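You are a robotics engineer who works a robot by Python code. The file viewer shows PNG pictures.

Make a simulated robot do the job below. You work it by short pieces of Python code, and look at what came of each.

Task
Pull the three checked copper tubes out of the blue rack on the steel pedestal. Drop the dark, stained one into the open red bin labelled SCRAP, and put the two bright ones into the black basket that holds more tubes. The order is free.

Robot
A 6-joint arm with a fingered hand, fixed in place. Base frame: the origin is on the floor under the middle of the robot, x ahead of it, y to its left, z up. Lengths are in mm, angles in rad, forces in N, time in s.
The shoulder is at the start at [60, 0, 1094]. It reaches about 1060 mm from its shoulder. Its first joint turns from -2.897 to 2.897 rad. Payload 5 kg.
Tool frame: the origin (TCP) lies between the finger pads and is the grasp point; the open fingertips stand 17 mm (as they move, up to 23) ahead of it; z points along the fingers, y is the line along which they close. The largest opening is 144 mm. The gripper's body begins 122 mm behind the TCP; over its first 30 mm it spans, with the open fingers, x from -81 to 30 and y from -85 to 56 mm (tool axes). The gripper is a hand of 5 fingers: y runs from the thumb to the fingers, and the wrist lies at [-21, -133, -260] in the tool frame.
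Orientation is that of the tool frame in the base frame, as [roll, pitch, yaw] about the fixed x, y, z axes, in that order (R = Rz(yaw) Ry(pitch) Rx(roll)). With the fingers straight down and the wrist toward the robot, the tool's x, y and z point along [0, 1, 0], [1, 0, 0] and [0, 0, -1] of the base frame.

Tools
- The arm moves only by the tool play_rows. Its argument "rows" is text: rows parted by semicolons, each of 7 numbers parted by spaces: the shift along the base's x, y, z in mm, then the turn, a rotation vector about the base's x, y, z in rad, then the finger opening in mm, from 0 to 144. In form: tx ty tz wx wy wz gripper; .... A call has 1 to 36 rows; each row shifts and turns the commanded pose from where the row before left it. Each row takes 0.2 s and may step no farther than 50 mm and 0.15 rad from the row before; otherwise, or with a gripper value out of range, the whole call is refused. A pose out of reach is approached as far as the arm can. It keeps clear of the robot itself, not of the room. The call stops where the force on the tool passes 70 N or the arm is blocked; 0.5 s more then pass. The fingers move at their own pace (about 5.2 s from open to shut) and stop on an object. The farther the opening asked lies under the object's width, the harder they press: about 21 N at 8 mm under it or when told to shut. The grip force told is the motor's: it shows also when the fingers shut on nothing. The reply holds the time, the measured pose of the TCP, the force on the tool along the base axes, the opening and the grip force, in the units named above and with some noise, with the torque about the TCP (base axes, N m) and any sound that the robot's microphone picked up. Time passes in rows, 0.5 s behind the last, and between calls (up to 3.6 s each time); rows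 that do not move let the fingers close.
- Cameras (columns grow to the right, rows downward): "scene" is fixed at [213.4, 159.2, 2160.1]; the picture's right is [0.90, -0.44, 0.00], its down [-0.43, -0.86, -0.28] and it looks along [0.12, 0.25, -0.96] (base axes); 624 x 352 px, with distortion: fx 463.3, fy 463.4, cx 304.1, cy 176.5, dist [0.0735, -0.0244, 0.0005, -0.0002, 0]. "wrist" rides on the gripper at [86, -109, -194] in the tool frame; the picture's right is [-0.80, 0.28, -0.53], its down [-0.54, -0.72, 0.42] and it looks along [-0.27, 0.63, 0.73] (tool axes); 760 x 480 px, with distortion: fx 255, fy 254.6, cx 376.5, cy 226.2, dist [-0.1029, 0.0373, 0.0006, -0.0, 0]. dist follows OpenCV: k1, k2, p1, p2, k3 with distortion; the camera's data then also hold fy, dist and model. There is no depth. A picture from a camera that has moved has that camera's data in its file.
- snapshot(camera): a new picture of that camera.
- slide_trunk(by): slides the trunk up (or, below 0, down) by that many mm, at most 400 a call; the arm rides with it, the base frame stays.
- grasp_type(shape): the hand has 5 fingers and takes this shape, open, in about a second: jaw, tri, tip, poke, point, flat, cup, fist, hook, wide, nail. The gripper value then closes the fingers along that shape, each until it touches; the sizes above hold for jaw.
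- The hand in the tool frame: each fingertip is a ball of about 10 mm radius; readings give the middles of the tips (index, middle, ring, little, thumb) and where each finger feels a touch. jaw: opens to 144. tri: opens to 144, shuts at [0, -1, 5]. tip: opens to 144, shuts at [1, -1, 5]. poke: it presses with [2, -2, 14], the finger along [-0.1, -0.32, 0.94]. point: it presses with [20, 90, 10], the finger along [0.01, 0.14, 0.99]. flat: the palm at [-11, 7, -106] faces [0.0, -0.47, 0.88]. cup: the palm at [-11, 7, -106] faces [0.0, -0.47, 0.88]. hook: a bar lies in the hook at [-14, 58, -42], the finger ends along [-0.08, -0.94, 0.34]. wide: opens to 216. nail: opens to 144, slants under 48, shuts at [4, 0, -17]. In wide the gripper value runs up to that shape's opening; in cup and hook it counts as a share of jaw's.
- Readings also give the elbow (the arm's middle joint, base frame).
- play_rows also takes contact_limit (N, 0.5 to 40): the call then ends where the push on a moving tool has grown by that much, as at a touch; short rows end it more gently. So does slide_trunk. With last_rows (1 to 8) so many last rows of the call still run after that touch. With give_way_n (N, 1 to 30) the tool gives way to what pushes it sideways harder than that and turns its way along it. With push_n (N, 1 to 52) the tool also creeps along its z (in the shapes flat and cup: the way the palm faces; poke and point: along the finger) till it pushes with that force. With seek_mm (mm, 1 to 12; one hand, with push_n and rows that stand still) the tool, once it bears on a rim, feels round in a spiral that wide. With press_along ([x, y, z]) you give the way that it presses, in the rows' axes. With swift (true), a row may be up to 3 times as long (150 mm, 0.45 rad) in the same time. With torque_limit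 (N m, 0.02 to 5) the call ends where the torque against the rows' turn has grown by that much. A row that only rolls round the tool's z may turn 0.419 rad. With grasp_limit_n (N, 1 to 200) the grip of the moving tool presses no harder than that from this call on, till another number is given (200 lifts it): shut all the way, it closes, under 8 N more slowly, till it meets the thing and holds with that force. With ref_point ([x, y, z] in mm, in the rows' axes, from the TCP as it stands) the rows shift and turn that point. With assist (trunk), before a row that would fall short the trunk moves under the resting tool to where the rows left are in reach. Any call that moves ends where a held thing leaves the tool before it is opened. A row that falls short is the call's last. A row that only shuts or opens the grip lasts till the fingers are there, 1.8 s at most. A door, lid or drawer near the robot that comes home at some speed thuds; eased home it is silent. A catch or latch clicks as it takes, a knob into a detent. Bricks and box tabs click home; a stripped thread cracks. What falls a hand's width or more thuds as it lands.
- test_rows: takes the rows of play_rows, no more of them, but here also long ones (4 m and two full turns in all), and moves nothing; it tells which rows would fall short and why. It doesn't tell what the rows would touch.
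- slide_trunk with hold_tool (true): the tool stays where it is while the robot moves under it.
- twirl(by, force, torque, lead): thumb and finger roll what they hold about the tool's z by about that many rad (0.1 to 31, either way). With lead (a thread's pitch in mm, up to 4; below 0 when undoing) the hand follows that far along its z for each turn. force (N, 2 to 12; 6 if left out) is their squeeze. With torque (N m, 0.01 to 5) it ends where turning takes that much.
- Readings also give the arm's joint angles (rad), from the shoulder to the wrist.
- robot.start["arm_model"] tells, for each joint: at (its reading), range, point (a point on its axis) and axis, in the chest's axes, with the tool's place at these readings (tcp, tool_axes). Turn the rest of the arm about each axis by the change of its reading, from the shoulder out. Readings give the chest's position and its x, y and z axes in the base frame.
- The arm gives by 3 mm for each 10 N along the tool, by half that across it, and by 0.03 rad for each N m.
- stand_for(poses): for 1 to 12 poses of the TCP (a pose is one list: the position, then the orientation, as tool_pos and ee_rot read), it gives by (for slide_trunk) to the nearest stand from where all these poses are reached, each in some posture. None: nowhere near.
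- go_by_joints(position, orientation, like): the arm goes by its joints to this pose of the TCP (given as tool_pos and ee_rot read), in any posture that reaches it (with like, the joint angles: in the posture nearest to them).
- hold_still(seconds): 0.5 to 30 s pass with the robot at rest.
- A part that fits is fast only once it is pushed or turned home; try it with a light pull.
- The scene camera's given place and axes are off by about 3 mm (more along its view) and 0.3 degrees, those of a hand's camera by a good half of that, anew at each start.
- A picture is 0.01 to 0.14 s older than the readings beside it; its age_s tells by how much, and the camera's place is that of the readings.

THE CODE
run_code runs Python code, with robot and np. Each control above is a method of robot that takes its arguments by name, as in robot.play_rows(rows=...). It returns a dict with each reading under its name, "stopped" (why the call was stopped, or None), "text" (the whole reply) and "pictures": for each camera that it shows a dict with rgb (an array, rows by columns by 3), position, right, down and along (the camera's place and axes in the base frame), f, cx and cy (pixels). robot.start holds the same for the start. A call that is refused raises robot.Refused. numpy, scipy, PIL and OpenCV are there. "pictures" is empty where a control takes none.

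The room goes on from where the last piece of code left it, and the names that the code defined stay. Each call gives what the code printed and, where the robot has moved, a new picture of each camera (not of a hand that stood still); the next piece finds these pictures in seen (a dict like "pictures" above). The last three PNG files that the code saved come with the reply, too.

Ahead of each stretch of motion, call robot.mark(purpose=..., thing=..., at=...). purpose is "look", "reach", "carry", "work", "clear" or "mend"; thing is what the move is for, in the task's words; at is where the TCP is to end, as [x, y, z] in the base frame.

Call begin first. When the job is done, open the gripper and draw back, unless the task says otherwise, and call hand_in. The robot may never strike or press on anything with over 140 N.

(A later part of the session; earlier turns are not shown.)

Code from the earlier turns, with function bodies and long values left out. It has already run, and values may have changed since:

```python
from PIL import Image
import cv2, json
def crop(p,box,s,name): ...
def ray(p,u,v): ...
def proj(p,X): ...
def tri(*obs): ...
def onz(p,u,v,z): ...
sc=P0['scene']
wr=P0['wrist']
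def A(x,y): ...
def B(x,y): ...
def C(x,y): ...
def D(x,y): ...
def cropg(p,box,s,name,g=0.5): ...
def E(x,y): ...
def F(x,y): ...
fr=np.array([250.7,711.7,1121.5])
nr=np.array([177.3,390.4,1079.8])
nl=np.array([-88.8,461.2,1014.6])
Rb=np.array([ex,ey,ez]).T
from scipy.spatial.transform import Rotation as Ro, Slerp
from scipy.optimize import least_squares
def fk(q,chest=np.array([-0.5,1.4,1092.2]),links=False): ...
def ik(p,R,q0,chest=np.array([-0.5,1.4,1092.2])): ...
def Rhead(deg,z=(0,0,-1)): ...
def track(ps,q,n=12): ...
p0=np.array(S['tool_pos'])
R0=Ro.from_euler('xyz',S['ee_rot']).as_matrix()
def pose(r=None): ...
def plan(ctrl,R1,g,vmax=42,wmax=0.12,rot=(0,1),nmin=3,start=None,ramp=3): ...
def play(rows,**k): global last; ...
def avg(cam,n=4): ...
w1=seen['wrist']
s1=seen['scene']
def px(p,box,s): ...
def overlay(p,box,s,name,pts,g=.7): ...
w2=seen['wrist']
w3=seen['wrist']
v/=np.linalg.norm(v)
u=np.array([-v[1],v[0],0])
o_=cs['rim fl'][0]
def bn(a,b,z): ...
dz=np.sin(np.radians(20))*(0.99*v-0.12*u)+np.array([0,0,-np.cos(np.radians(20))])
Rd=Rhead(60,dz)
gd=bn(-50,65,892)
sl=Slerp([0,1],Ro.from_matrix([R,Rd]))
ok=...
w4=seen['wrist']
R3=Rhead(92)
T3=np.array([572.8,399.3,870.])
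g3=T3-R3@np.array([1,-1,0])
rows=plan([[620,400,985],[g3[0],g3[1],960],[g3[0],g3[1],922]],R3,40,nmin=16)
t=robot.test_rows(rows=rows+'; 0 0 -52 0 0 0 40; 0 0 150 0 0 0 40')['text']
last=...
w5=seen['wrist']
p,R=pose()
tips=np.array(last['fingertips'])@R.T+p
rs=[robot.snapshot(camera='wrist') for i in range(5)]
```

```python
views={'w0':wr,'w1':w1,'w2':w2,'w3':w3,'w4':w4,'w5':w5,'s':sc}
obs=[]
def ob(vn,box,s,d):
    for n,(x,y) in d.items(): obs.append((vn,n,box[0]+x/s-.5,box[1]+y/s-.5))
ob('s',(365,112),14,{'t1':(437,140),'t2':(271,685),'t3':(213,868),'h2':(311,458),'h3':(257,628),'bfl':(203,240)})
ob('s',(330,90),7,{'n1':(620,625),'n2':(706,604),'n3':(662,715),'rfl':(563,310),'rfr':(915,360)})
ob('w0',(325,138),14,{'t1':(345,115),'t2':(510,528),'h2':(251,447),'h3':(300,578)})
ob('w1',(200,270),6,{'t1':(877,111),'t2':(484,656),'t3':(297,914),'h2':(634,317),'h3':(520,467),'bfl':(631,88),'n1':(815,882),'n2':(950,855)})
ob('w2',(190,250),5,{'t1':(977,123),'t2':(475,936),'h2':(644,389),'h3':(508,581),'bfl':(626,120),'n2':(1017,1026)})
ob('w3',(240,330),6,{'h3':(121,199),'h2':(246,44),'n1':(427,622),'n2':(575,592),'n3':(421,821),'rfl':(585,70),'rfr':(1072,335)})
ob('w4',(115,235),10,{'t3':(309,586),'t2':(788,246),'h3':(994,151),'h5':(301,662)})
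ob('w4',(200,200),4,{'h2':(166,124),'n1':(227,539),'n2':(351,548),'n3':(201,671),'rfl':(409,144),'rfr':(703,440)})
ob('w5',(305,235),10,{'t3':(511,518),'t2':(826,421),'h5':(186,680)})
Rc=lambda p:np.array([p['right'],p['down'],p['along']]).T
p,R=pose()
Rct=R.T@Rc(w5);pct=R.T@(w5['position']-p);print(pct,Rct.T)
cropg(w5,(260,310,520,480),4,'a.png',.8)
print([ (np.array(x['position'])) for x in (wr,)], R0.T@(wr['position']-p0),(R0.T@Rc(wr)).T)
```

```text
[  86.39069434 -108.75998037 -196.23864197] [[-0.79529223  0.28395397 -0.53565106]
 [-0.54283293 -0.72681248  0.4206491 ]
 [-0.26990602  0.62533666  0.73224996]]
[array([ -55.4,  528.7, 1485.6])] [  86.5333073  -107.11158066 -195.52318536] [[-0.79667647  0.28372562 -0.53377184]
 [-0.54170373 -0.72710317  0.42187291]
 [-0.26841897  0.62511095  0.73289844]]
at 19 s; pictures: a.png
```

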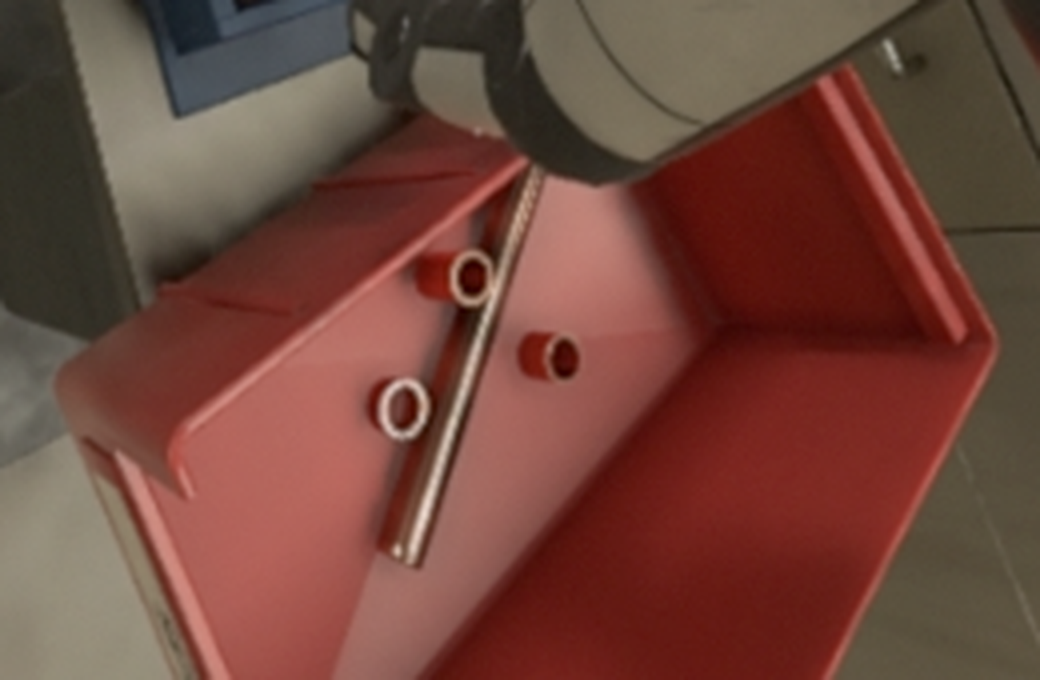

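```python
ob('w5',(260,310),4,{'n1':(471,277),'n2':(563,357),'n3':(404,408),'rfr':(995,345)})
names=sorted({o[1] for o in obs});vn=list(views)
X0={n:tri(*[(views[a],x,y) for a,b,x,y in obs if b==n])[0] for n in names}
def adj(k,d,m):
    pv=dict(views[k]);Rm=Rc(pv);pos=np.array(pv['position'],float)
    if k!='s': pos=pos+Rm@m[:3];Rm=Rm@Ro.from_rotvec(m[3:]).as_matrix()
    Rm=Ro.from_rotvec(d[3:]).as_matrix()@Rm;pv['position']=pos+d[:3]
    pv['right'],pv['down'],pv['along']=Rm.T;return pv
def BA(sp,sr):
    def un(x): return x[:6],x[6:6+6*len(vn)].reshape(-1,6),x[6+6*len(vn):].reshape(-1,3)
    def f(x):
        m,d,X=un(x);V={k:adj(k,d[i],m) for i,k in enumerate(vn)}
        r=[(proj(V[a],X[names.index(b)])[0]-[x_,y_])/(.8 if b[0]=='r' else .35) for a,b,x_,y_ in obs]
        r+=[m[:3]/1.8,m[3:]/.003]
        for i,k in enumerate(vn): r+=[d[i,:3]/(3.5 if k=='s' else sp),d[i,3:]/(.005 if k=='s' else sr)]
        return np.concatenate(r)
    x=np.r_[np.zeros(6+6*len(vn)),np.concatenate([X0[n] for n in names])]
    s=least_squares(f,x,x_scale='jac');m,d,X=un(s.x)
    print('cost',2*s.cost,'dof',len(s.fun)-len(x),'mount',m.round(4));print(d.round(3)[:,:3].tolist())
    return m,d,dict(zip(names,X.round(1)))
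for sp,sr in [(.05,.0001),(.8,.002)]:
    m,d,XX=BA(sp,sr);print({k:XX[k].tolist() for k in ['t1','t2','t3','h2','h3','h5']})
    V=adj('w5',d[vn.index('w5')],m)
    for nm,uv in [('index',(735,230)),('thumb',(535,772))]:
        print(nm,onz(V,*px(V,(305,235),10)(*uv)[1:],918.5))
print(tips[[0,4]], w5['position']-R@np.array([86,-109,-194]))
```

```text
cost 476.36354215483453 dof 70 mount [-8.6980e-01 -1.3050e-01 -1.2039e+00  3.0000e-04  1.1000e-03  4.5000e-03]
[[0.002, -0.012, 0.003], [-0.019, 0.036, -0.017], [0.048, 0.014, 0.014], [-0.01, 0.014, -0.008], [-0.041, -0.044, -0.011], [0.019, -0.008, 0.019], [0.83, 1.291, 1.964]]
{'t1': [690.6, 519.6, 894.2], 't2': [599.6, 430.1, 897.8], 't3': [570.2, 400.7, 897.7], 'h2': [658.9, 489.8, 811.4], 'h3': [628.5, 460.2, 813.4], 'h5': [570.0, 401.3, 810.9]}
index [573.6 429.7 918.5]
thumb [574.3 370.  918.5]
cost 346.3993072105665 dof 70 mount [-5.597e-01 -9.422e-01  1.641e-01  1.700e-03  1.500e-03 -5.000e-04]
[[0.066, -0.25, 0.104], [0.405, 0.269, -0.708], [-0.052, 0.316, 0.266], [0.009, -0.105, -0.385], [-0.415, 0.178, 0.112], [-0.053, -0.479, 0.519], [0.764, 1.382, 1.776]]
{'t1': [689.5, 520.4, 897.3], 't2': [600.9, 431.4, 897.3], 't3': [571.5, 401.7, 896.8], 'h2': [659.7, 491.1, 812.3], 'h3': [629.9, 461.5, 813.1], 'h5': [571.4, 401.3, 812.2]}
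index [574.3 430.7 918.5]
thumb [575.4 371.1 918.5]
[[574.19570382 431.62525624 917.0747531 ]
 [575.06799425 371.21921056 917.92254688]] [573.9108362  401.62165089 924.14080159]
at 19 s; pictures: none, as the robot has not moved
```

```python
obs=[(a,(b+'a' if b[0]=='n' and a in('w4','w5') else b),x,y) for a,b,x,y in obs]
names=sorted({o[1] for o in obs})
X0={n:tri(*[(views[a],x,y) for a,b,x,y in obs if b==n])[0] for n in names}
for sp,sr in [(.05,.0001),(.8,.002)]:
    m,d,XX=BA(sp,sr);print({k:XX[k].tolist() for k in XX})
    V=adj('w5',d[vn.index('w5')],m)
    for nm,uv in [('index',(735,230)),('thumb',(535,772))]:
        print(nm,onz(V,*px(V,(305,235),10)(*uv)[1:],918.5))
    for a,b,x,y in obs:
        e=proj(adj(a,d[vn.index(a)],m),XX[b])[0]-[x,y]
        if np.abs(e).max()>.8: print(a,b,e.round(1))
```

```text
cost 174.19753215490425 dof 61 mount [ 1.0535e+00 -2.5139e+00 -3.2480e+00  1.5000e-03  2.2000e-03  1.5000e-03]
[[0.001, -0.009, 0.001], [-0.038, 0.033, -0.016], [0.036, 0.005, 0.013], [0.025, -0.004, 0.008], [-0.037, -0.019, -0.015], [0.013, -0.007, 0.009], [0.042, 1.932, 0.648]]
{'bfl': [683.2, 561.5, 759.9], 'h2': [659.2, 490.8, 816.7], 'h3': [629.1, 461.2, 818.6], 'h5': [570.3, 402.5, 814.7], 'n1': [696.8, 355.6, 796.7], 'n1a': [694.5, 356.6, 786.2], 'n2': [738.6, 347.9, 785.9], 'n2a': [741.9, 347.4, 782.0], 'n3': [696.0, 313.9, 781.7], 'n3a': [690.9, 313.8, 774.5], 'rfl': [712.0, 471.2, 890.2], 'rfr': [830.9, 384.1, 886.7], 't1': [691.0, 520.7, 898.4], 't2': [600.0, 431.3, 902.1], 't3': [570.6, 401.8, 901.8]}
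index [574.9 433.8 918.5]
thumb [575.8 372.9 918.5]
w3 rfr [0.2 3.3]
w4 t3 [-0.1  1. ]
w4 rfr [ 1.4 -5.9]
w5 rfr [-1.8  1.4]
cost 108.05498324601922 dof 61 mount [-0.4435 -0.7974  0.1262  0.0023  0.0019  0.0014]
[[0.022, -0.203, 0.029], [-0.004, 0.43, -0.372], [0.031, 0.371, 0.342], [0.22, -0.169, 0.072], [-0.243, -0.175, -0.406], [-0.019, -0.324, 0.312], [-0.127, 1.343, 0.43]]
{'bfl': [679.1, 558.7, 769.1], 'h2': [659.8, 491.2, 813.3], 'h3': [630.0, 461.6, 814.2], 'h5': [571.0, 402.3, 810.4], 'n1': [698.4, 355.7, 790.5], 'n1a': [696.5, 356.8, 779.4], 'n2': [739.4, 348.4, 782.1], 'n2a': [744.7, 347.7, 774.4], 'n3': [697.6, 314.0, 776.7], 'n3a': [693.3, 313.7, 766.9], 'rfl': [712.5, 471.5, 886.8], 'rfr': [832.8, 384.4, 881.8], 't1': [689.8, 520.5, 897.5], 't2': [601.0, 431.5, 897.4], 't3': [571.4, 402.0, 896.7]}
index [574.  430.8 918.5]
thumb [574.8 371.2 918.5]
s rfr [0.7 0.9]
w3 rfr [0.  3.1]
w4 rfr [ 1.8 -5.2]
w5 rfr [-1.8  1. ]
at 19 s; pictures: none, as the robot has not moved
```

```python
obs=[o for o in obs if not(o[0]=='w4' and o[1]=='rfr')]
for sp,sr in [(.05,.0001),(.8,.002)]:
    m,d,XX=BA(sp,sr);print({k:XX[k].tolist() for k in XX})
    V=adj('w5',d[vn.index('w5')],m)
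    for nm,uv in [('index',(735,230)),('thumb',(535,772))]:
        print(nm,onz(V,*px(V,(305,235),10)(*uv)[1:],918.5))
    for a,b,x,y in obs:
        e=proj(adj(a,d[vn.index(a)],m),XX[b])[0]-[x,y]
        if np.abs(e).max()>.8: print(a,b,e.round(1))
```

```text
cost 92.90694910043075 dof 59 mount [ 9.6120e-01 -2.1873e+00 -3.0933e+00  1.6000e-03  2.2000e-03  7.0000e-04]
[[0.001, -0.01, 0.002], [-0.039, 0.032, -0.016], [0.036, 0.004, 0.013], [0.028, 0.005, 0.008], [-0.041, -0.026, -0.018], [0.016, -0.006, 0.01], [0.043, 1.952, 0.77]]
{'bfl': [683.2, 561.2, 759.8], 'h2': [659.5, 490.5, 816.0], 'h3': [629.3, 460.9, 817.9], 'h5': [570.5, 402.1, 815.0], 'n1': [697.0, 355.4, 796.7], 'n1a': [694.4, 356.3, 786.7], 'n2': [738.9, 347.7, 785.7], 'n2a': [741.7, 347.2, 782.6], 'n3': [696.3, 313.7, 781.7], 'n3a': [690.8, 313.6, 775.1], 'rfl': [712.3, 471.0, 889.7], 'rfr': [832.9, 387.2, 886.9], 't1': [691.3, 520.6, 897.8], 't2': [600.2, 431.0, 901.9], 't3': [570.8, 401.5, 901.7]}
index [575.  433.4 918.5]
thumb [575.9 372.7 918.5]
w0 t2 [0.8 0.1]
w4 t3 [-0.   0.9]
cost 28.967558219359294 dof 59 mount [-5.533e-01 -9.679e-01  3.395e-01  1.000e-03  1.200e-03  8.000e-04]
[[0.088, -0.218, 0.133], [-0.088, 0.357, -0.271], [-0.096, 0.175, 0.331], [0.297, 0.058, 0.223], [-0.206, -0.278, -0.759], [0.016, -0.181, 0.306], [-0.198, 1.654, 0.717]]
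{'bfl': [679.0, 558.6, 768.1], 'h2': [660.1, 491.0, 811.3], 'h3': [630.1, 461.3, 812.8], 'h5': [570.6, 401.9, 811.8], 'n1': [698.5, 355.4, 789.9], 'n1a': [694.1, 356.2, 783.9], 'n2': [739.4, 348.1, 781.7], 'n2a': [741.0, 347.1, 780.1], 'n3': [697.8, 313.8, 776.5], 'n3a': [690.5, 313.6, 772.2], 'rfl': [714.1, 471.7, 882.9], 'rfr': [834.4, 387.6, 882.5], 't1': [689.9, 520.4, 896.8], 't2': [600.8, 431.3, 897.3], 't3': [571.1, 401.8, 897.2]}
index [573.8 430.9 918.5]
thumb [574.7 371.4 918.5]
at 19 s; pictures: none, as the robot has not moved
```

```python
r=play('-1.6 0.6 -7 0 0 0 30; -1.2 0.4 -15 0 0 0 30; 0 0 -16 0 0 0 30; 0 0 -10 0 0 0 30; 0 0 -3 0 0 0 30')
w6=robot.snapshot(camera='wrist')['pictures']['wrist'];p,R=pose()
tips=np.array(last['fingertips'])@R.T+p
overlay(w6,(325,240,405,330),12,'a.png',[[571.1,401.8,897],tips[0],tips[4]],.6)
```

```text
t: 20.3
tool_pos: [571.9, 400.3, 871.4]
ee_rot: [3.14, -0.003, -3.11]
force: [-1.0, -0.4, 0.8]
moment: [-0.03, 0.0, -0.02]
finger_gap: 26.9
finger_force: 0.1
shape: tip
fingertips: [[0.7, 24.4, 6.8], [-11.6, -5.8, -67.8], [-35.3, -10.4, -79.2], [-51.6, -11.6, -88.1], [-0.4, -25.0, 3.1]]
joint angles: [-0.461, 0.661, 0.0, 1.557, 0.593, 0.96, -1.96]
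elbow: [280.5, 108.9, 1346.0]
joints allow a turn about the tool's z of: [0.698, -1.047]
trunk travel left (down, up): [-503.0, 87.0]
chest position: [1.0, 1.7, 1093.1]
chest axes: [[1.0, 0.0, -0.0012], [0.0, 1.0, -0.0014], [0.0012, 0.0014, 1.0]]
at 20 s; pictures: scene, wrist, a.png
```

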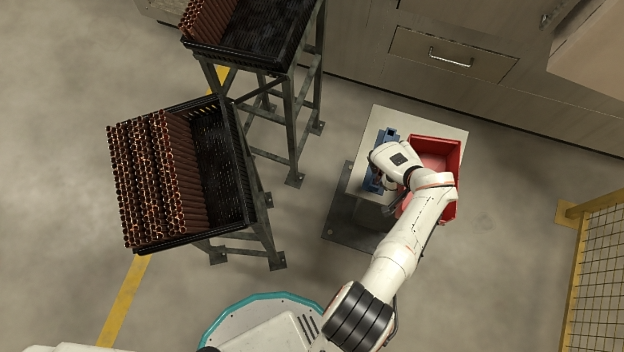

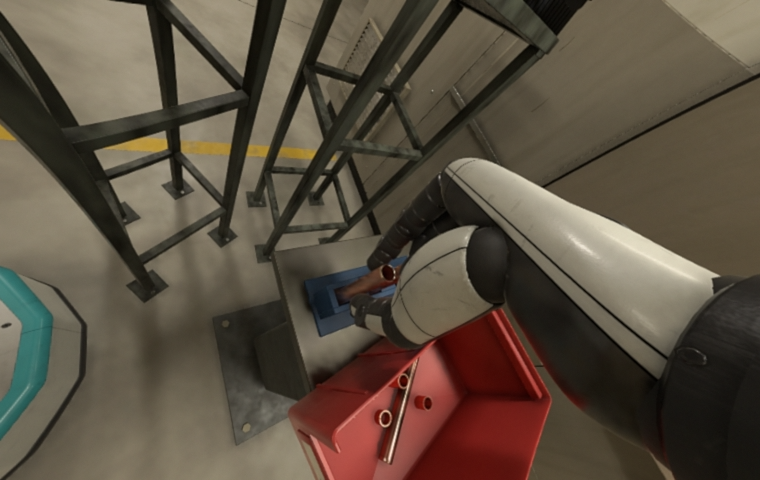

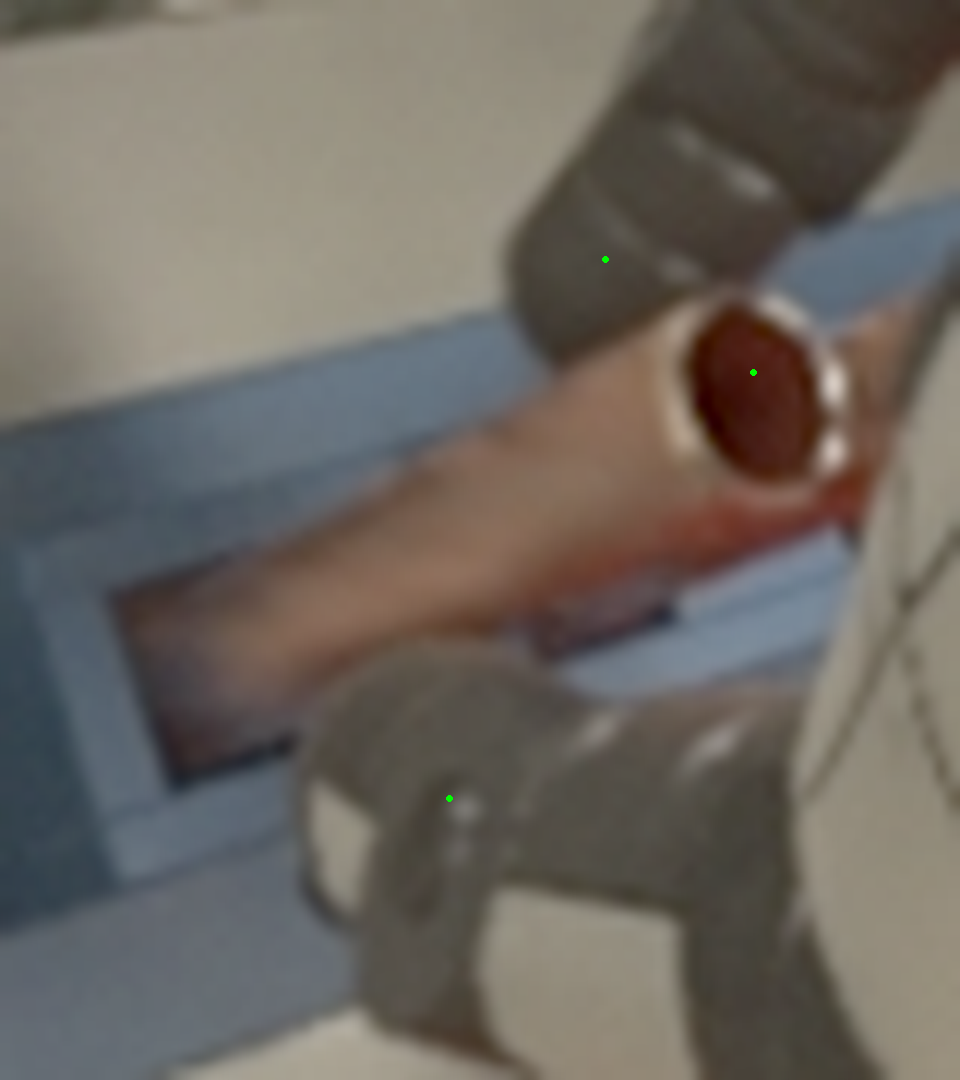

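```python
def camtool(shift=np.zeros(3)):
    c=dict(w5);c['position']=np.array([86.3,-108.5,-194.6])+shift;c['right'],c['down'],c['along']=Rct.T;return c
ct=camtool();prev=camtool(R3.T@np.array([2.8,-1,51]))
print(tri(px(ct,(325,240),12)(757,392),px(prev,(305,235),10)(511,518)))
for z in (-20,-23,-26,-29): print(onz(*px(ct,(325,240),12)(757,392),z))
print('index',onz(*px(ct,(325,240),12)(612,268),5.5),'thumb',onz(*px(ct,(325,240),12)(440,785),4.3))
```

```text
(array([  3.8,  -5.9, -34.8]), [0.6, 0.6])
[ -3.3   4.1 -20. ]
[ -1.8   2.1 -23. ]
[ -0.2   0.2 -26. ]
[  1.3  -1.8 -29. ]
index [-0.2 23.2  5.5] thumb [ -0.5 -23.9   4.3]
at 20 s; pictures: none, as the robot has not moved
```

```python
r=play('; '.join(['0 0 0 0 0 0 0']*4),grasp_limit_n=8)
```

```text
t: 22.4
tool_pos: [572.1, 400.7, 871.6]
ee_rot: [3.14, -0.002, -3.11]
force: [0.8, 0.9, -0.7]
mean force: [0.03, -0.03, 0.11]
moment: [0.0, -0.01, 0.01]
finger_gap: 8.7
finger_force: 7.8
shape: tip
fingertips: [[1.8, 14.1, 6.0], [-12.1, -4.2, -82.4], [-36.5, -8.4, -92.0], [-51.6, -8.2, -100.0], [-1.1, -18.1, 4.0]]
touch: [[2.2, 7.1, 5.5], -, -, -, [0.6, -8.9, 3.2]]
joint angles: [-0.461, 0.661, 0.0, 1.557, 0.593, 0.958, -1.96]
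elbow: [281.3, 110.4, 1351.5]
joints allow a turn about the tool's z of: [0.698, -1.047]
trunk travel left (down, up): [-503.0, 87.0]
chest position: [1.0, 1.8, 1093.1]
chest axes: [[1.0, 0.0, -0.0013], [0.0, 1.0, -0.0014], [0.0013, 0.0014, 1.0]]
at 22 s; pictures: scene, wrist
```

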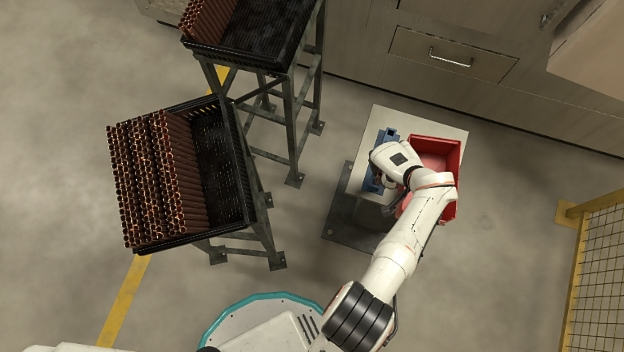

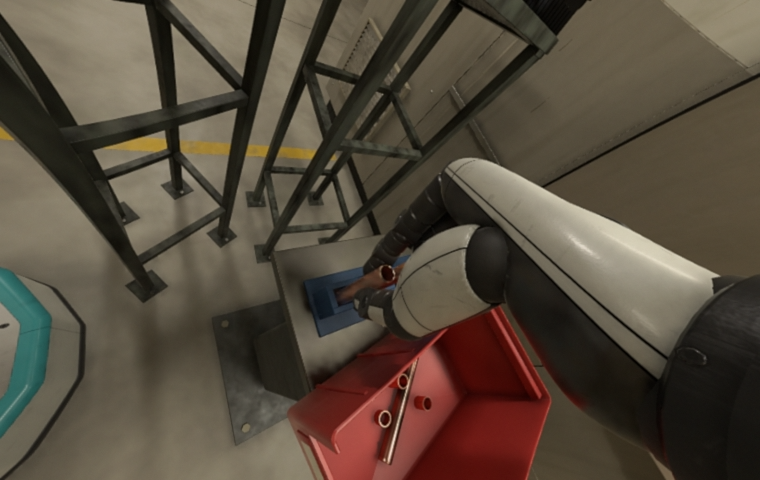

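```python
w7=seen['wrist'];p,R=pose()
robot.mark(purpose='work',thing='pull the first bright tube out of the blue rack',at=[p[0],p[1],p[2]+90])
r=play('; '.join('0 0 %g 0 0 0 0'%d for d in [3,7,9,8,5]))
w8=robot.snapshot(camera='wrist')['pictures']['wrist']
def side(ps,box,s,name,g=.6):
    ims=[np.array(Image.fromarray((255*(p['rgb']/255.)**g).astype(np.uint8)).crop(box).resize(((box[2]-box[0])*s,(box[3]-box[1])*s),Image.LANCZOS)) for p in ps]
    Image.fromarray(np.hstack(ims)).save(name)
side([w7,w8],(315,240,405,330),8,'a.png')
```

```text
t: 23.8
tool_pos: [571.5, 400.5, 903.5]
ee_rot: [3.14, -0.002, -3.11]
force: [0.4, 0.0, 0.3]
moment: [0.03, 0.01, -0.02]
finger_gap: 8.7
finger_force: 8.2
shape: tip
fingertips: [[1.8, 14.1, 6.0], [-12.0, -2.8, -83.0], [-36.1, -7.0, -92.8], [-53.3, -6.7, -99.9], [0.1, -18.6, 4.2]]
touch: [[3.3, 6.8, 5.5], -, -, -, [0.9, -9.3, 3.5]]
joint angles: [-0.461, 0.614, 0.0, 1.545, 0.541, 1.007, -1.916]
elbow: [271.3, 106.9, 1360.3]
joints allow a turn about the tool's z of: [0.698, -1.047]
trunk travel left (down, up): [-503.0, 87.0]
chest position: [0.9, 1.7, 1093.1]
chest axes: [[1.0, 0.0, -0.0012], [0.0, 1.0, -0.0014], [0.0012, 0.0014, 1.0]]
at 24 s; pictures: scene, wrist, a.png
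```

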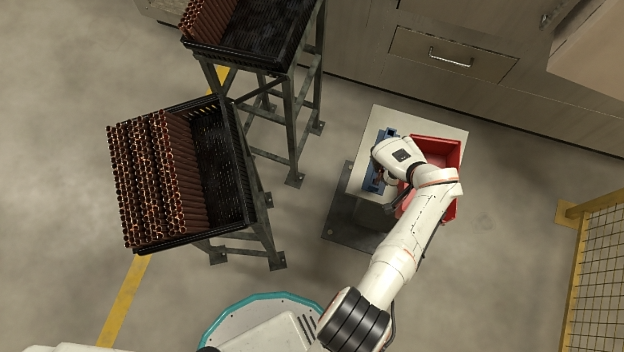

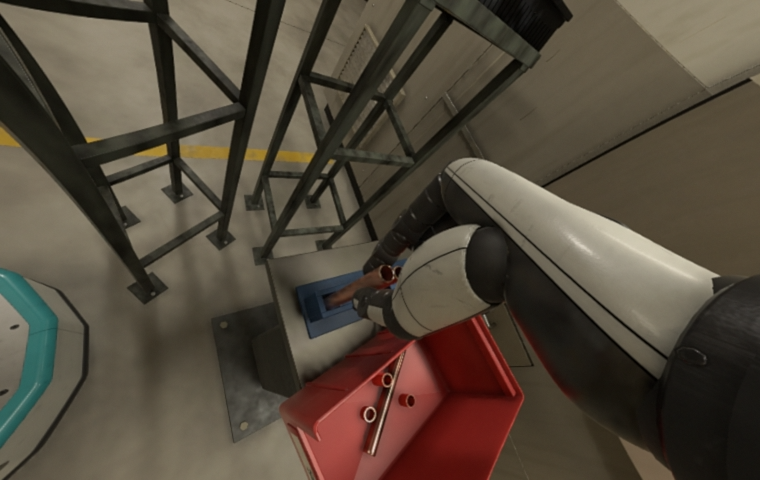

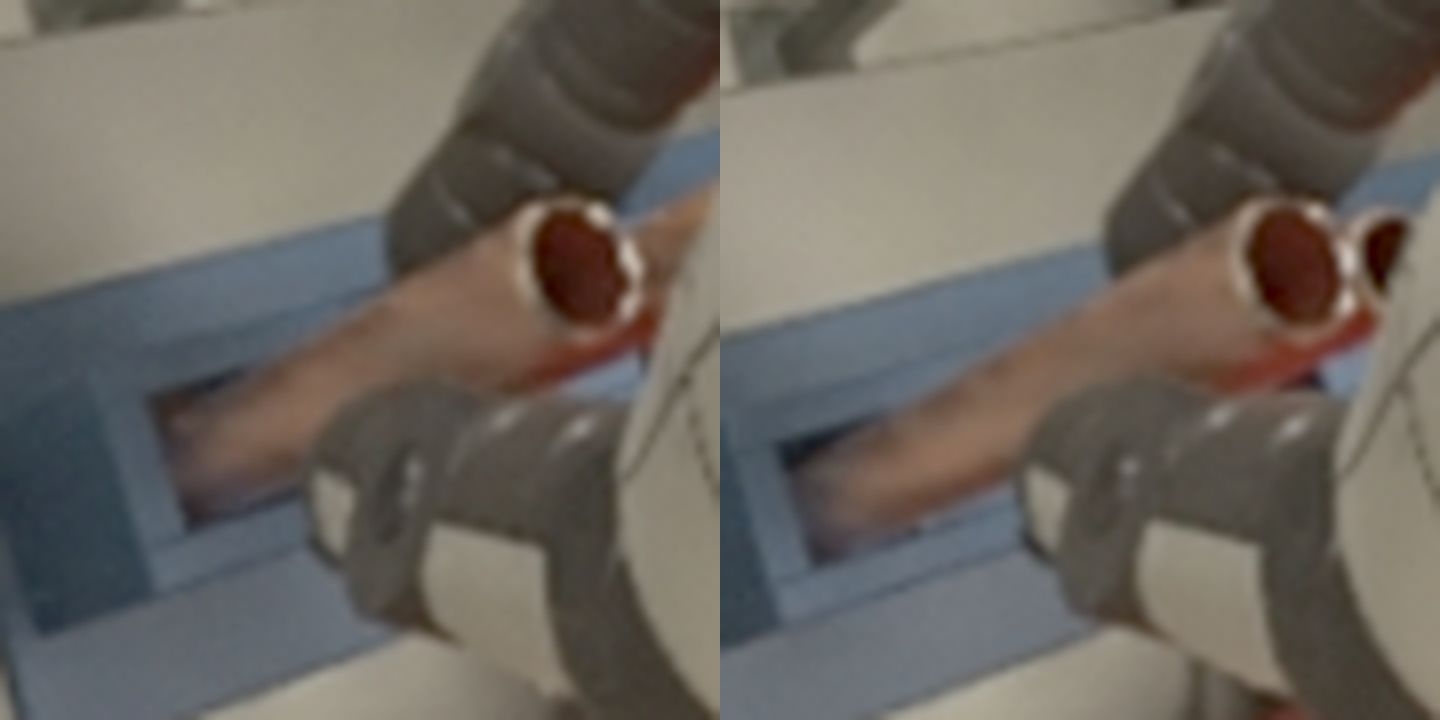

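```python
last=robot.hold_still(seconds=2);print(last['text'])
w9=robot.snapshot(camera='wrist')['pictures']['wrist']
side([w8,w9],(315,240,405,330),8,'a.png')
def topc(p,c=(387,273)):
    a=cv2.resize(p['rgb'][c[1]-12:c[1]+12,c[0]-12:c[0]+12].astype(np.float32),None,fx=8,fy=8,interpolation=cv2.INTER_CUBIC)[:,:,1]
    n,l,st,ce=cv2.connectedComponentsWithStats((a<22).astype(np.uint8));k=l[96,96]
    return ((ce[k]+.5)/8-.5+[c[0]-12,c[1]-12]).round(2),st[k,4]
print(topc(w6),topc(w7),topc(w8),topc(w9))
```

```text
t: 25.8
tool_pos: [570.6, 401.6, 904.7]
ee_rot: [3.14, -0.002, -3.11]
force: [-0.3, 0.4, -0.6]
mean force: [-0.01, -0.09, -0.55]
moment: [0.0, 0.02, 0.01]
finger_gap: 8.7
finger_force: 8.1
shape: tip
fingertips: [[1.8, 14.1, 6.0], [-12.0, -2.8, -83.0], [-36.1, -7.0, -92.8], [-53.3, -6.7, -99.9], [0.1, -18.6, 4.2]]
touch: [[3.6, 6.1, 5.2], -, -, -, [0.8, -9.1, 4.2]]
joint angles: [-0.463, 0.613, 0.0, 1.545, 0.539, 1.007, -1.915]
elbow: [271.3, 106.9, 1360.3]
trunk travel left (down, up): [-503.0, 87.0]
chest position: [1.0, 1.7, 1093.1]
chest axes: [[1.0, 0.0, -0.0012], [0.0, 1.0, -0.0014], [0.0012, 0.0014, 1.0]]
(array([387.37, 272.53]), np.int32(7524)) (array([386.67, 273.23]), np.int32(7655)) (array([386.18, 272.99]), np.int32(7622)) (array([386.08, 272.84]), np.int32(7606))
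at 26 s; pictures: scene, wrist, a.png
```

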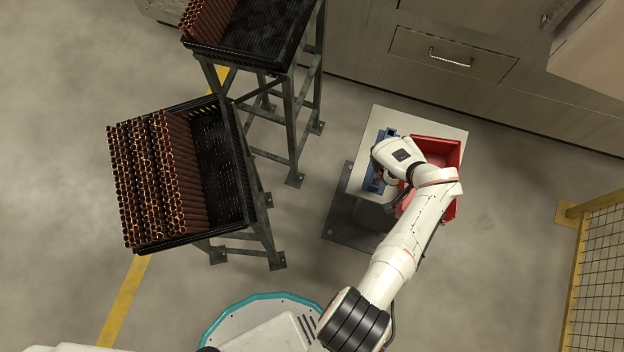

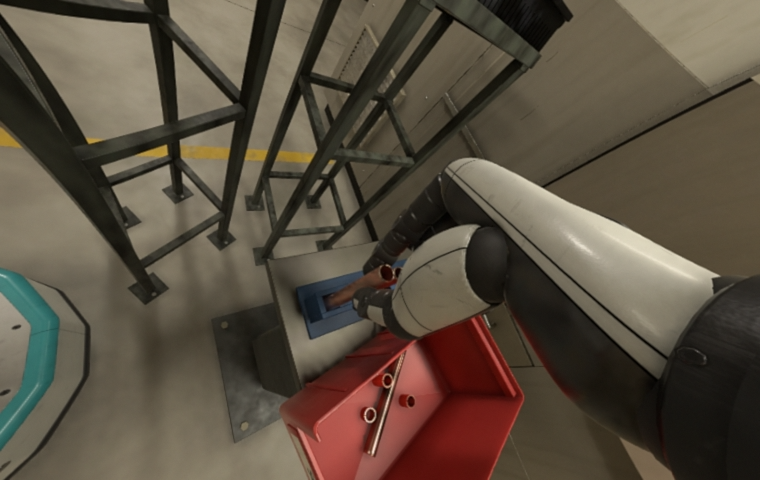

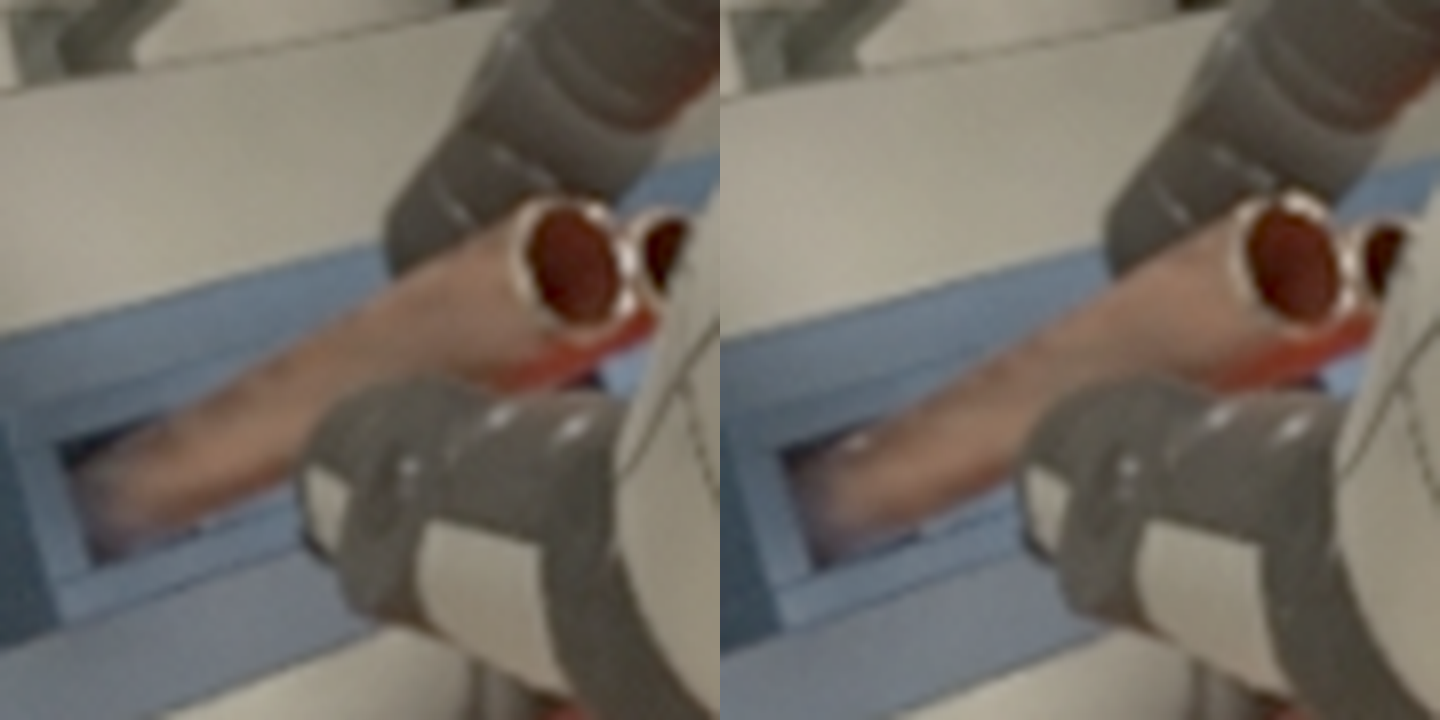

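```python
p,R=pose();Rh=Rhead(77);hov=np.array([118,462,1228.])
rows=plan([[p[0],p[1],925],[p[0],p[1],1000],[400,420,1230],[220,450,1252],hov],Rh,0,vmax=36,rot=(.12,1),ramp=4)
print(plan.Q.round())
t=robot.test_rows(rows=rows+'; -10 0 -145 0 0 0 0')['text'];print(t)
if t.startswith('every'):
    robot.mark(purpose='carry',thing='first bright tube to the black basket that holds more tubes',at=[95,455,1085])
    r=play(rows)
```

```text
[[ 571.  402.  905.]
 [ 571.  402.  909.]
 [ 571.  402.  922.]
 [ 571.  402.  943.]
 [ 569.  402.  973.]
 [ 557.  403. 1005.]
 [ 540.  405. 1035.]
 [ 521.  407. 1064.]
 [ 502.  409. 1092.]
 [ 482.  411. 1120.]
 [ 460.  414. 1147.]
 [ 437.  416. 1172.]
 [ 411.  420. 1194.]
 [ 383.  424. 1214.]
 [ 353.  428. 1230.]
 [ 321.  433. 1239.]
 [ 287.  439. 1243.]
 [ 253.  444. 1244.]
 [ 219.  449. 1243.]
 [ 185.  454. 1240.]
 [ 156.  457. 1236.]
 [ 135.  460. 1232.]
 [ 122.  462. 1229.]
 [ 118.  462. 1228.]]
every row is in reach
fingertips at the last pose, as now bent (base frame): [[110.0, 476.0, 1076.0], [120.0, 456.0, 1165.0], [142.0, 447.0, 1175.0], [159.0, 443.0, 1182.0], [105.0, 444.0, 1078.0]]
t: 31.3
tool_pos: [119.1, 461.5, 1228.4]
ee_rot: [-3.138, -0.001, 2.917]
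force: [-0.3, -0.9, 0.1]
moment: [0.0, 0.02, -0.02]
finger_gap: 10.0
finger_force: 7.9
shape: tip
fingertips: [[1.8, 14.1, 6.0], [-12.0, -2.8, -83.0], [-36.7, -5.7, -93.1], [-53.3, -6.7, -99.9], [-1.0, -17.7, 4.5]]
touch: [[2.0, 7.3, 6.7], -, -, -, [-0.3, -8.8, 3.9]]
joint angles: [-1.415, -0.335, 0.0, 1.885, -0.351, 1.112, -0.215]
elbow: [44.8, -80.3, 1439.2]
joints allow a turn about the tool's z of: [1.92, -1.92]
trunk travel left (down, up): [-503.0, 87.0]
chest position: [0.7, 0.8, 1093.7]
chest axes: [[1.0, 0.0, 0.0003], [0.0, 1.0, -0.0012], [-0.0003, 0.0012, 1.0]]
at 31 s; pictures: scene, wrist
```

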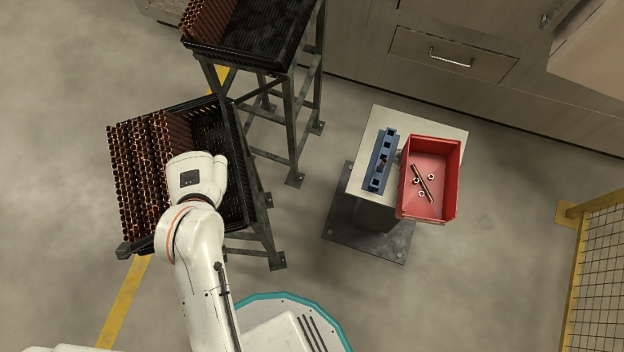

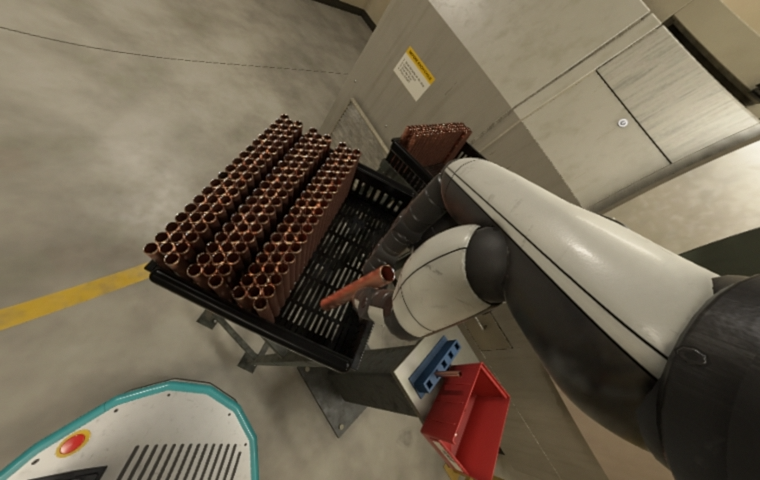

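```python
wa=seen['wrist'];sa=seen['scene'];p,R=pose();print(topc(wa))
bk=lambda a,b,c:nr+Rb@np.array([a,b,c])
pp=[bk(-135,313-15.9*i,44) for i in range(19)]+[nr,nl,fr]+[bk(-127,y,-91) for y in (20,60,100,200,300)]+[bk(-20,y,-91) for y in (20,60,100,200,300)]+[p+R@np.array([1.5,-1,111])]
overlay(wa,(215,135,415,385),5,'a.png',pp,.5)
cropg(wa,(220,230,380,380),7,'b.png',.5)
cropg(wa,(380,110,490,200),8,'c.png',.6)
```

```text
(array([386.85, 273.14]), np.int32(7147))
at 31 s; pictures: a.png, b.png, c.png
```

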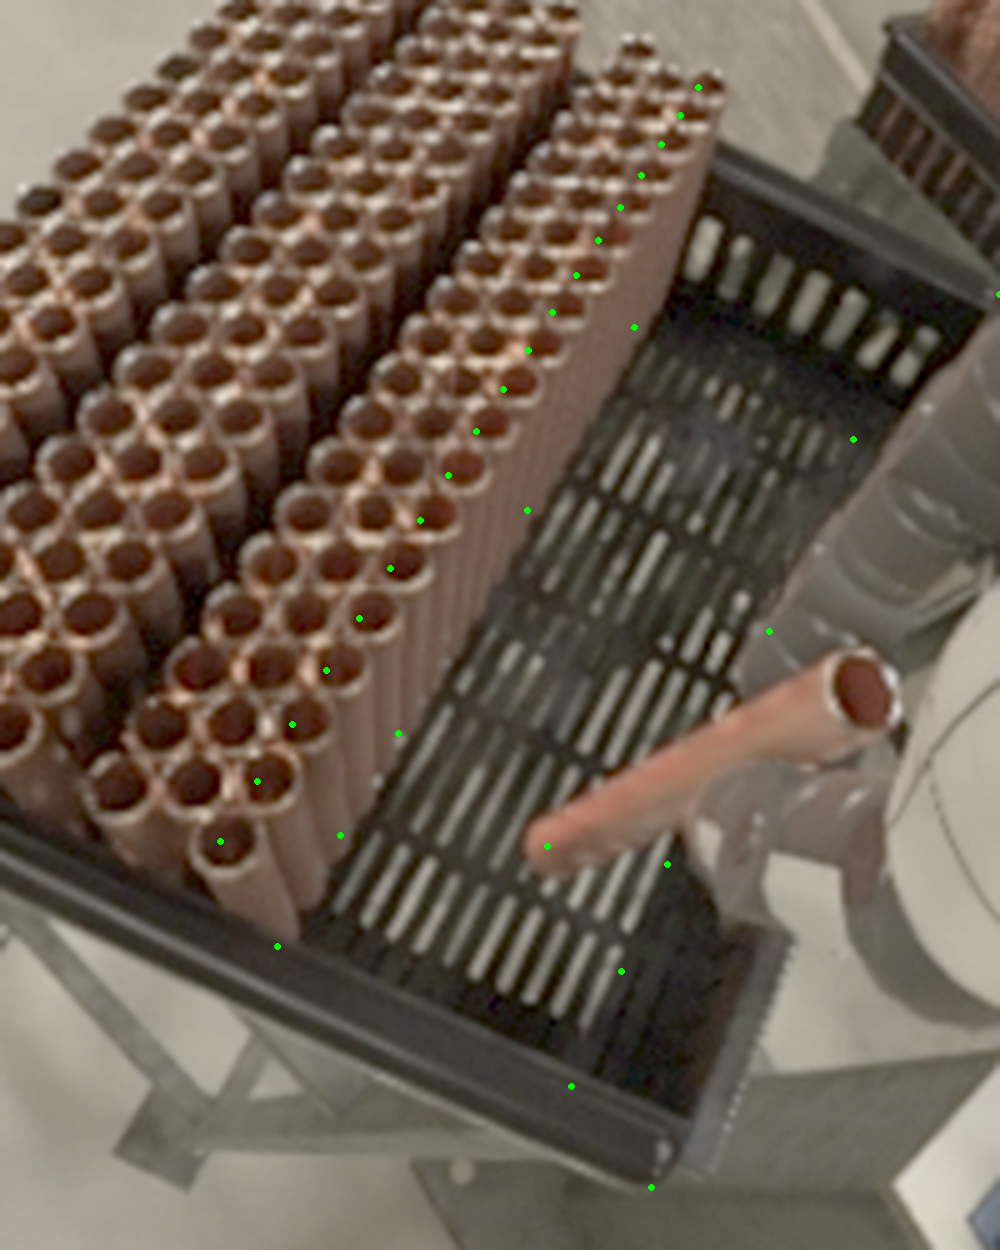

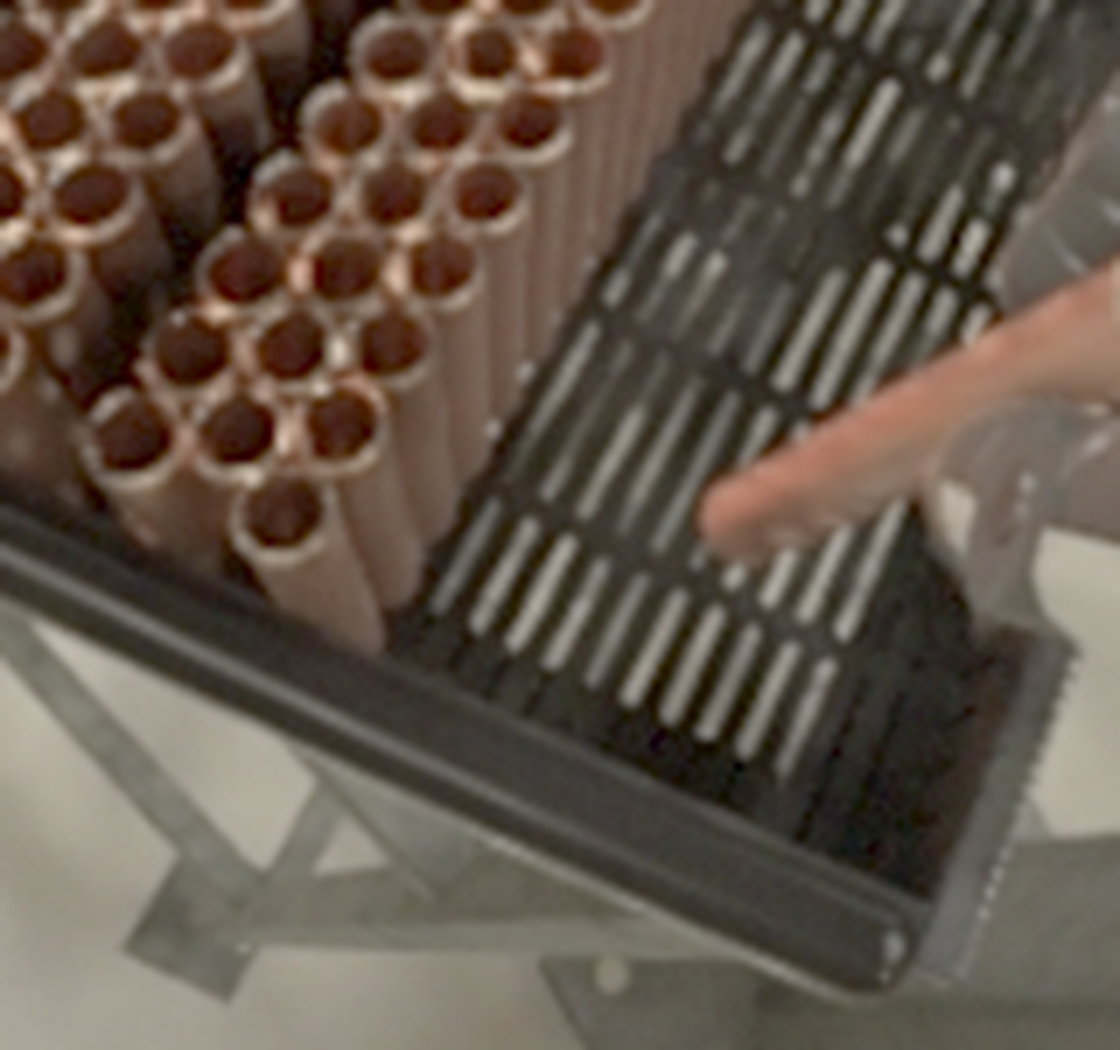

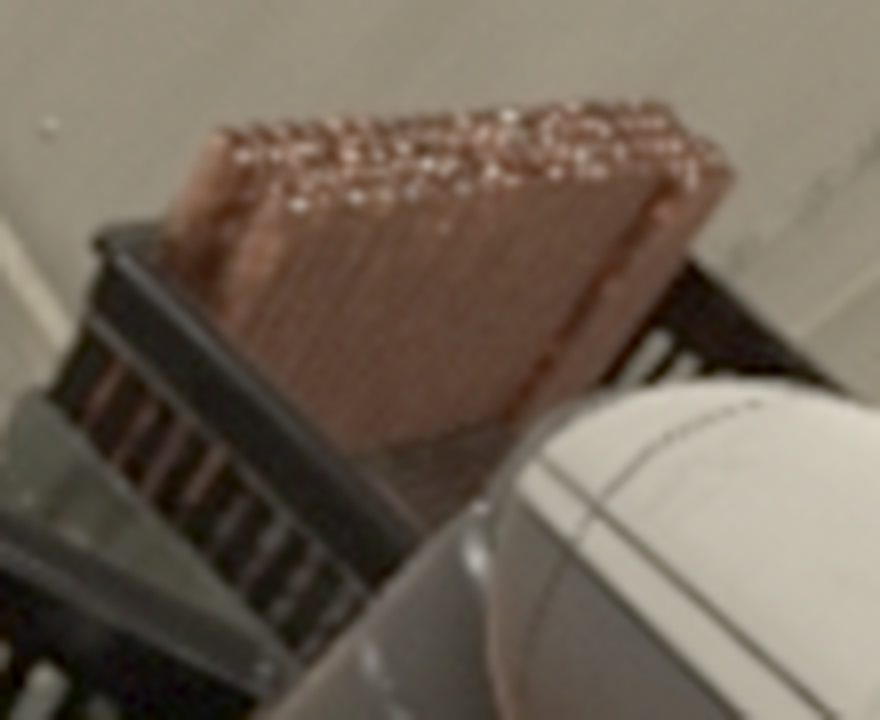

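```python
K_=px(wa,(215,135),5);L_=px(s1,(100,85),6)
a19=tri(K_(229,843),L_(497,870),F(808,1040));a10=tri(K_(517,383),E(132,535),F(436,684));a1=tri(K_(706,87),E(68,192),F(37,285))
b18=tri(K_(117,786),L_(431,888),F(738,1117))
c9=tri((wa,151,248),L_(162,958),D(661,927))
print(a19,a10,a1,b18,c9)
ey2=a1[0]-a19[0];print(np.linalg.norm(ey2)/18);ey2/=np.linalg.norm(ey2)
ex2=a19[0]-c9[0];ex2-=ey2*(ex2@ey2);ex2/=np.linalg.norm(ex2);ez2=np.cross(ex2,ey2);print(ex2,ey2,ez2)
Rb2=np.array([ex2,ey2,ez2]).T;O2=a19[0]
def onb(o,ax,val):
    oo,dd=ray(*o);e=Rb2[:,ax];X=oo+dd*(val-(oo-O2)@e)/(dd@e);return ((X-O2)@Rb2).round(1)
rc=tri(K_(662,1150),L_(862,833),F(1062,779));print(rc,(rc[0]-O2)@Rb2)
for z in (-42,-48): print('inner rim',onb(K_(300,942),2,z),onb(K_(680,1118),2,z),'outer',onb(K_(300,1025),2,z))
print('foot line',onb(K_(400,745),0,8),onb(K_(330,885),0,8),onb(K_(560,480),0,8),onb(L_(625,680),0,8))
print('held foot',(p+R@np.array([1.5,-1,111])-O2)@Rb2)
```

```text
(array([  44.5,  444.6, 1101.3]), [2.1, 2.8, 1.0]) (array([  77.5,  584.9, 1117.6]), [1.7, 2.4, 1.6]) (array([ 109.6,  722.6, 1132.7]), [0.6, 2.5, 2.2]) (array([  18. ,  451.7, 1093.7]), [1.9, 2.8, 1.0]) (array([ -90.8,  480.4, 1062.8]), [2.2, 2.0, 0.2])
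15.957889221167745
[ 0.93175728 -0.24813106  0.26506481] [0.22663816 0.96782502 0.10931549] [-0.28366092 -0.0417817   0.95801397]
(array([ 173.4,  398.5, 1086.7]), [2.1, 2.1, 1.2]) [127.67240863 -16.99908056 -48.6247605 ]
inner rim [ 21.3  -7.4 -42. ] [129.7  -7.4 -42. ] outer [ 31.6 -24.9 -42. ]
inner rim [ 20.5  -6.9 -48. ] [130.6  -6.9 -48. ] outer [ 30.9 -24.7 -48. ]
foot line [   8.    66.7 -112.2] [   8.    20.1 -131.7] [   8.   189.2 -126.8] [   8.    78.1 -124.3]
held foot [68.08049507 33.62499266 -5.86172189]
at 31 s; pictures: none, as the robot has not moved
```

```python
print('len',np.linalg.norm(onz(*px(w4,(200,200),4)(267,385),768)-onz(*px(w4,(200,200),4)(244,778),768)))
b2=lambda a,b,c:O2+Rb2@np.array([a,b,c],float)
zt=-(ez2+0.045*ex2);zt/=np.linalg.norm(zt);yt=ey2-zt*(ey2@zt);yt/=np.linalg.norm(yt);Rp=np.array([np.cross(yt,zt),yt,zt]).T
ft=np.array([1.5,-1,111.])
pre=b2(25,24,-112)-Rp@ft;mid=b2(42,26,-65)-Rp@ft
rows=plan([mid,pre],Rp,0,vmax=20,wmax=.06)
p,R=pose();sl=Slerp([0,1],Ro.from_matrix([R,Rp]))
for Q,a in zip(plan.Q,plan.a): print(((Q+sl(min(a,1)).as_matrix()@ft-O2)@Rb2).round(),((Q-O2)@Rb2).round())
t=robot.test_rows(rows=rows)['text'];print(t)
if t.startswith('every'):
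    r=play(rows)
    wb=robot.snapshot(camera='wrist')['pictures']['wrist'];p,R=pose()
    overlay(wb,(250,190,430,370),6,'a.png',[b2(0,15.96*i,0) for i in range(8)]+[p+R@ft,b2(19,24,-135)],.5)
```

```text
len 132.5269783855348
[68. 34. -6.] [ 99.  47. 100.]
[67. 33. -8.] [97. 46. 98.]
[ 63.  32. -15.] [91. 44. 91.]
[ 56.  30. -27.] [82. 40. 81.]
[ 49.  27. -41.] [71. 36. 67.]
[ 42.  26. -56.] [61. 33. 53.]
[ 36.  24. -71.] [51. 30. 38.]
[ 30.  24. -87.] [42. 27. 23.]
[  27.   24. -101.] [36. 26. 10.]
[  25.   24. -109.] [33. 25.  2.]
[  25.   24. -112.] [31. 25. -1.]
every row is in reach
fingertips at the last pose, as now bent (base frame): [[82.0, 476.0, 1106.0], [70.0, 451.0, 1193.0], [89.0, 441.0, 1208.0], [104.0, 436.0, 1218.0], [77.0, 444.0, 1105.0]]
t: 33.6
tool_pos: [79.3, 459.6, 1110.9]
ee_rot: [3.03, 0.221, 2.891]
force: [0.7, -0.5, -0.8]
moment: [0.0, 0.01, 0.0]
finger_gap: 9.9
finger_force: 7.8
shape: tip
fingertips: [[1.0, 13.9, 5.8], [-12.0, -2.8, -83.0], [-36.7, -5.7, -93.1], [-53.3, -6.7, -99.9], [1.9, -16.6, 4.0]]
touch: [[1.9, 6.8, 5.4], -, -, -, [0.7, -8.4, 3.9]]
joint angles: [-1.737, -0.363, 0.0, 2.236, -0.916, 0.841, 0.513]
elbow: [74.2, -87.6, 1437.5]
joints allow a turn about the tool's z of: [0.349, -0.349]
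trunk travel left (down, up): [-503.0, 87.0]
chest position: [0.5, 0.8, 1093.7]
chest axes: [[1.0, 0.0, 0.0004], [0.0, 1.0, -0.0012], [-0.0004, 0.0012, 1.0]]
at 34 s; pictures: scene, wrist, a.png
```

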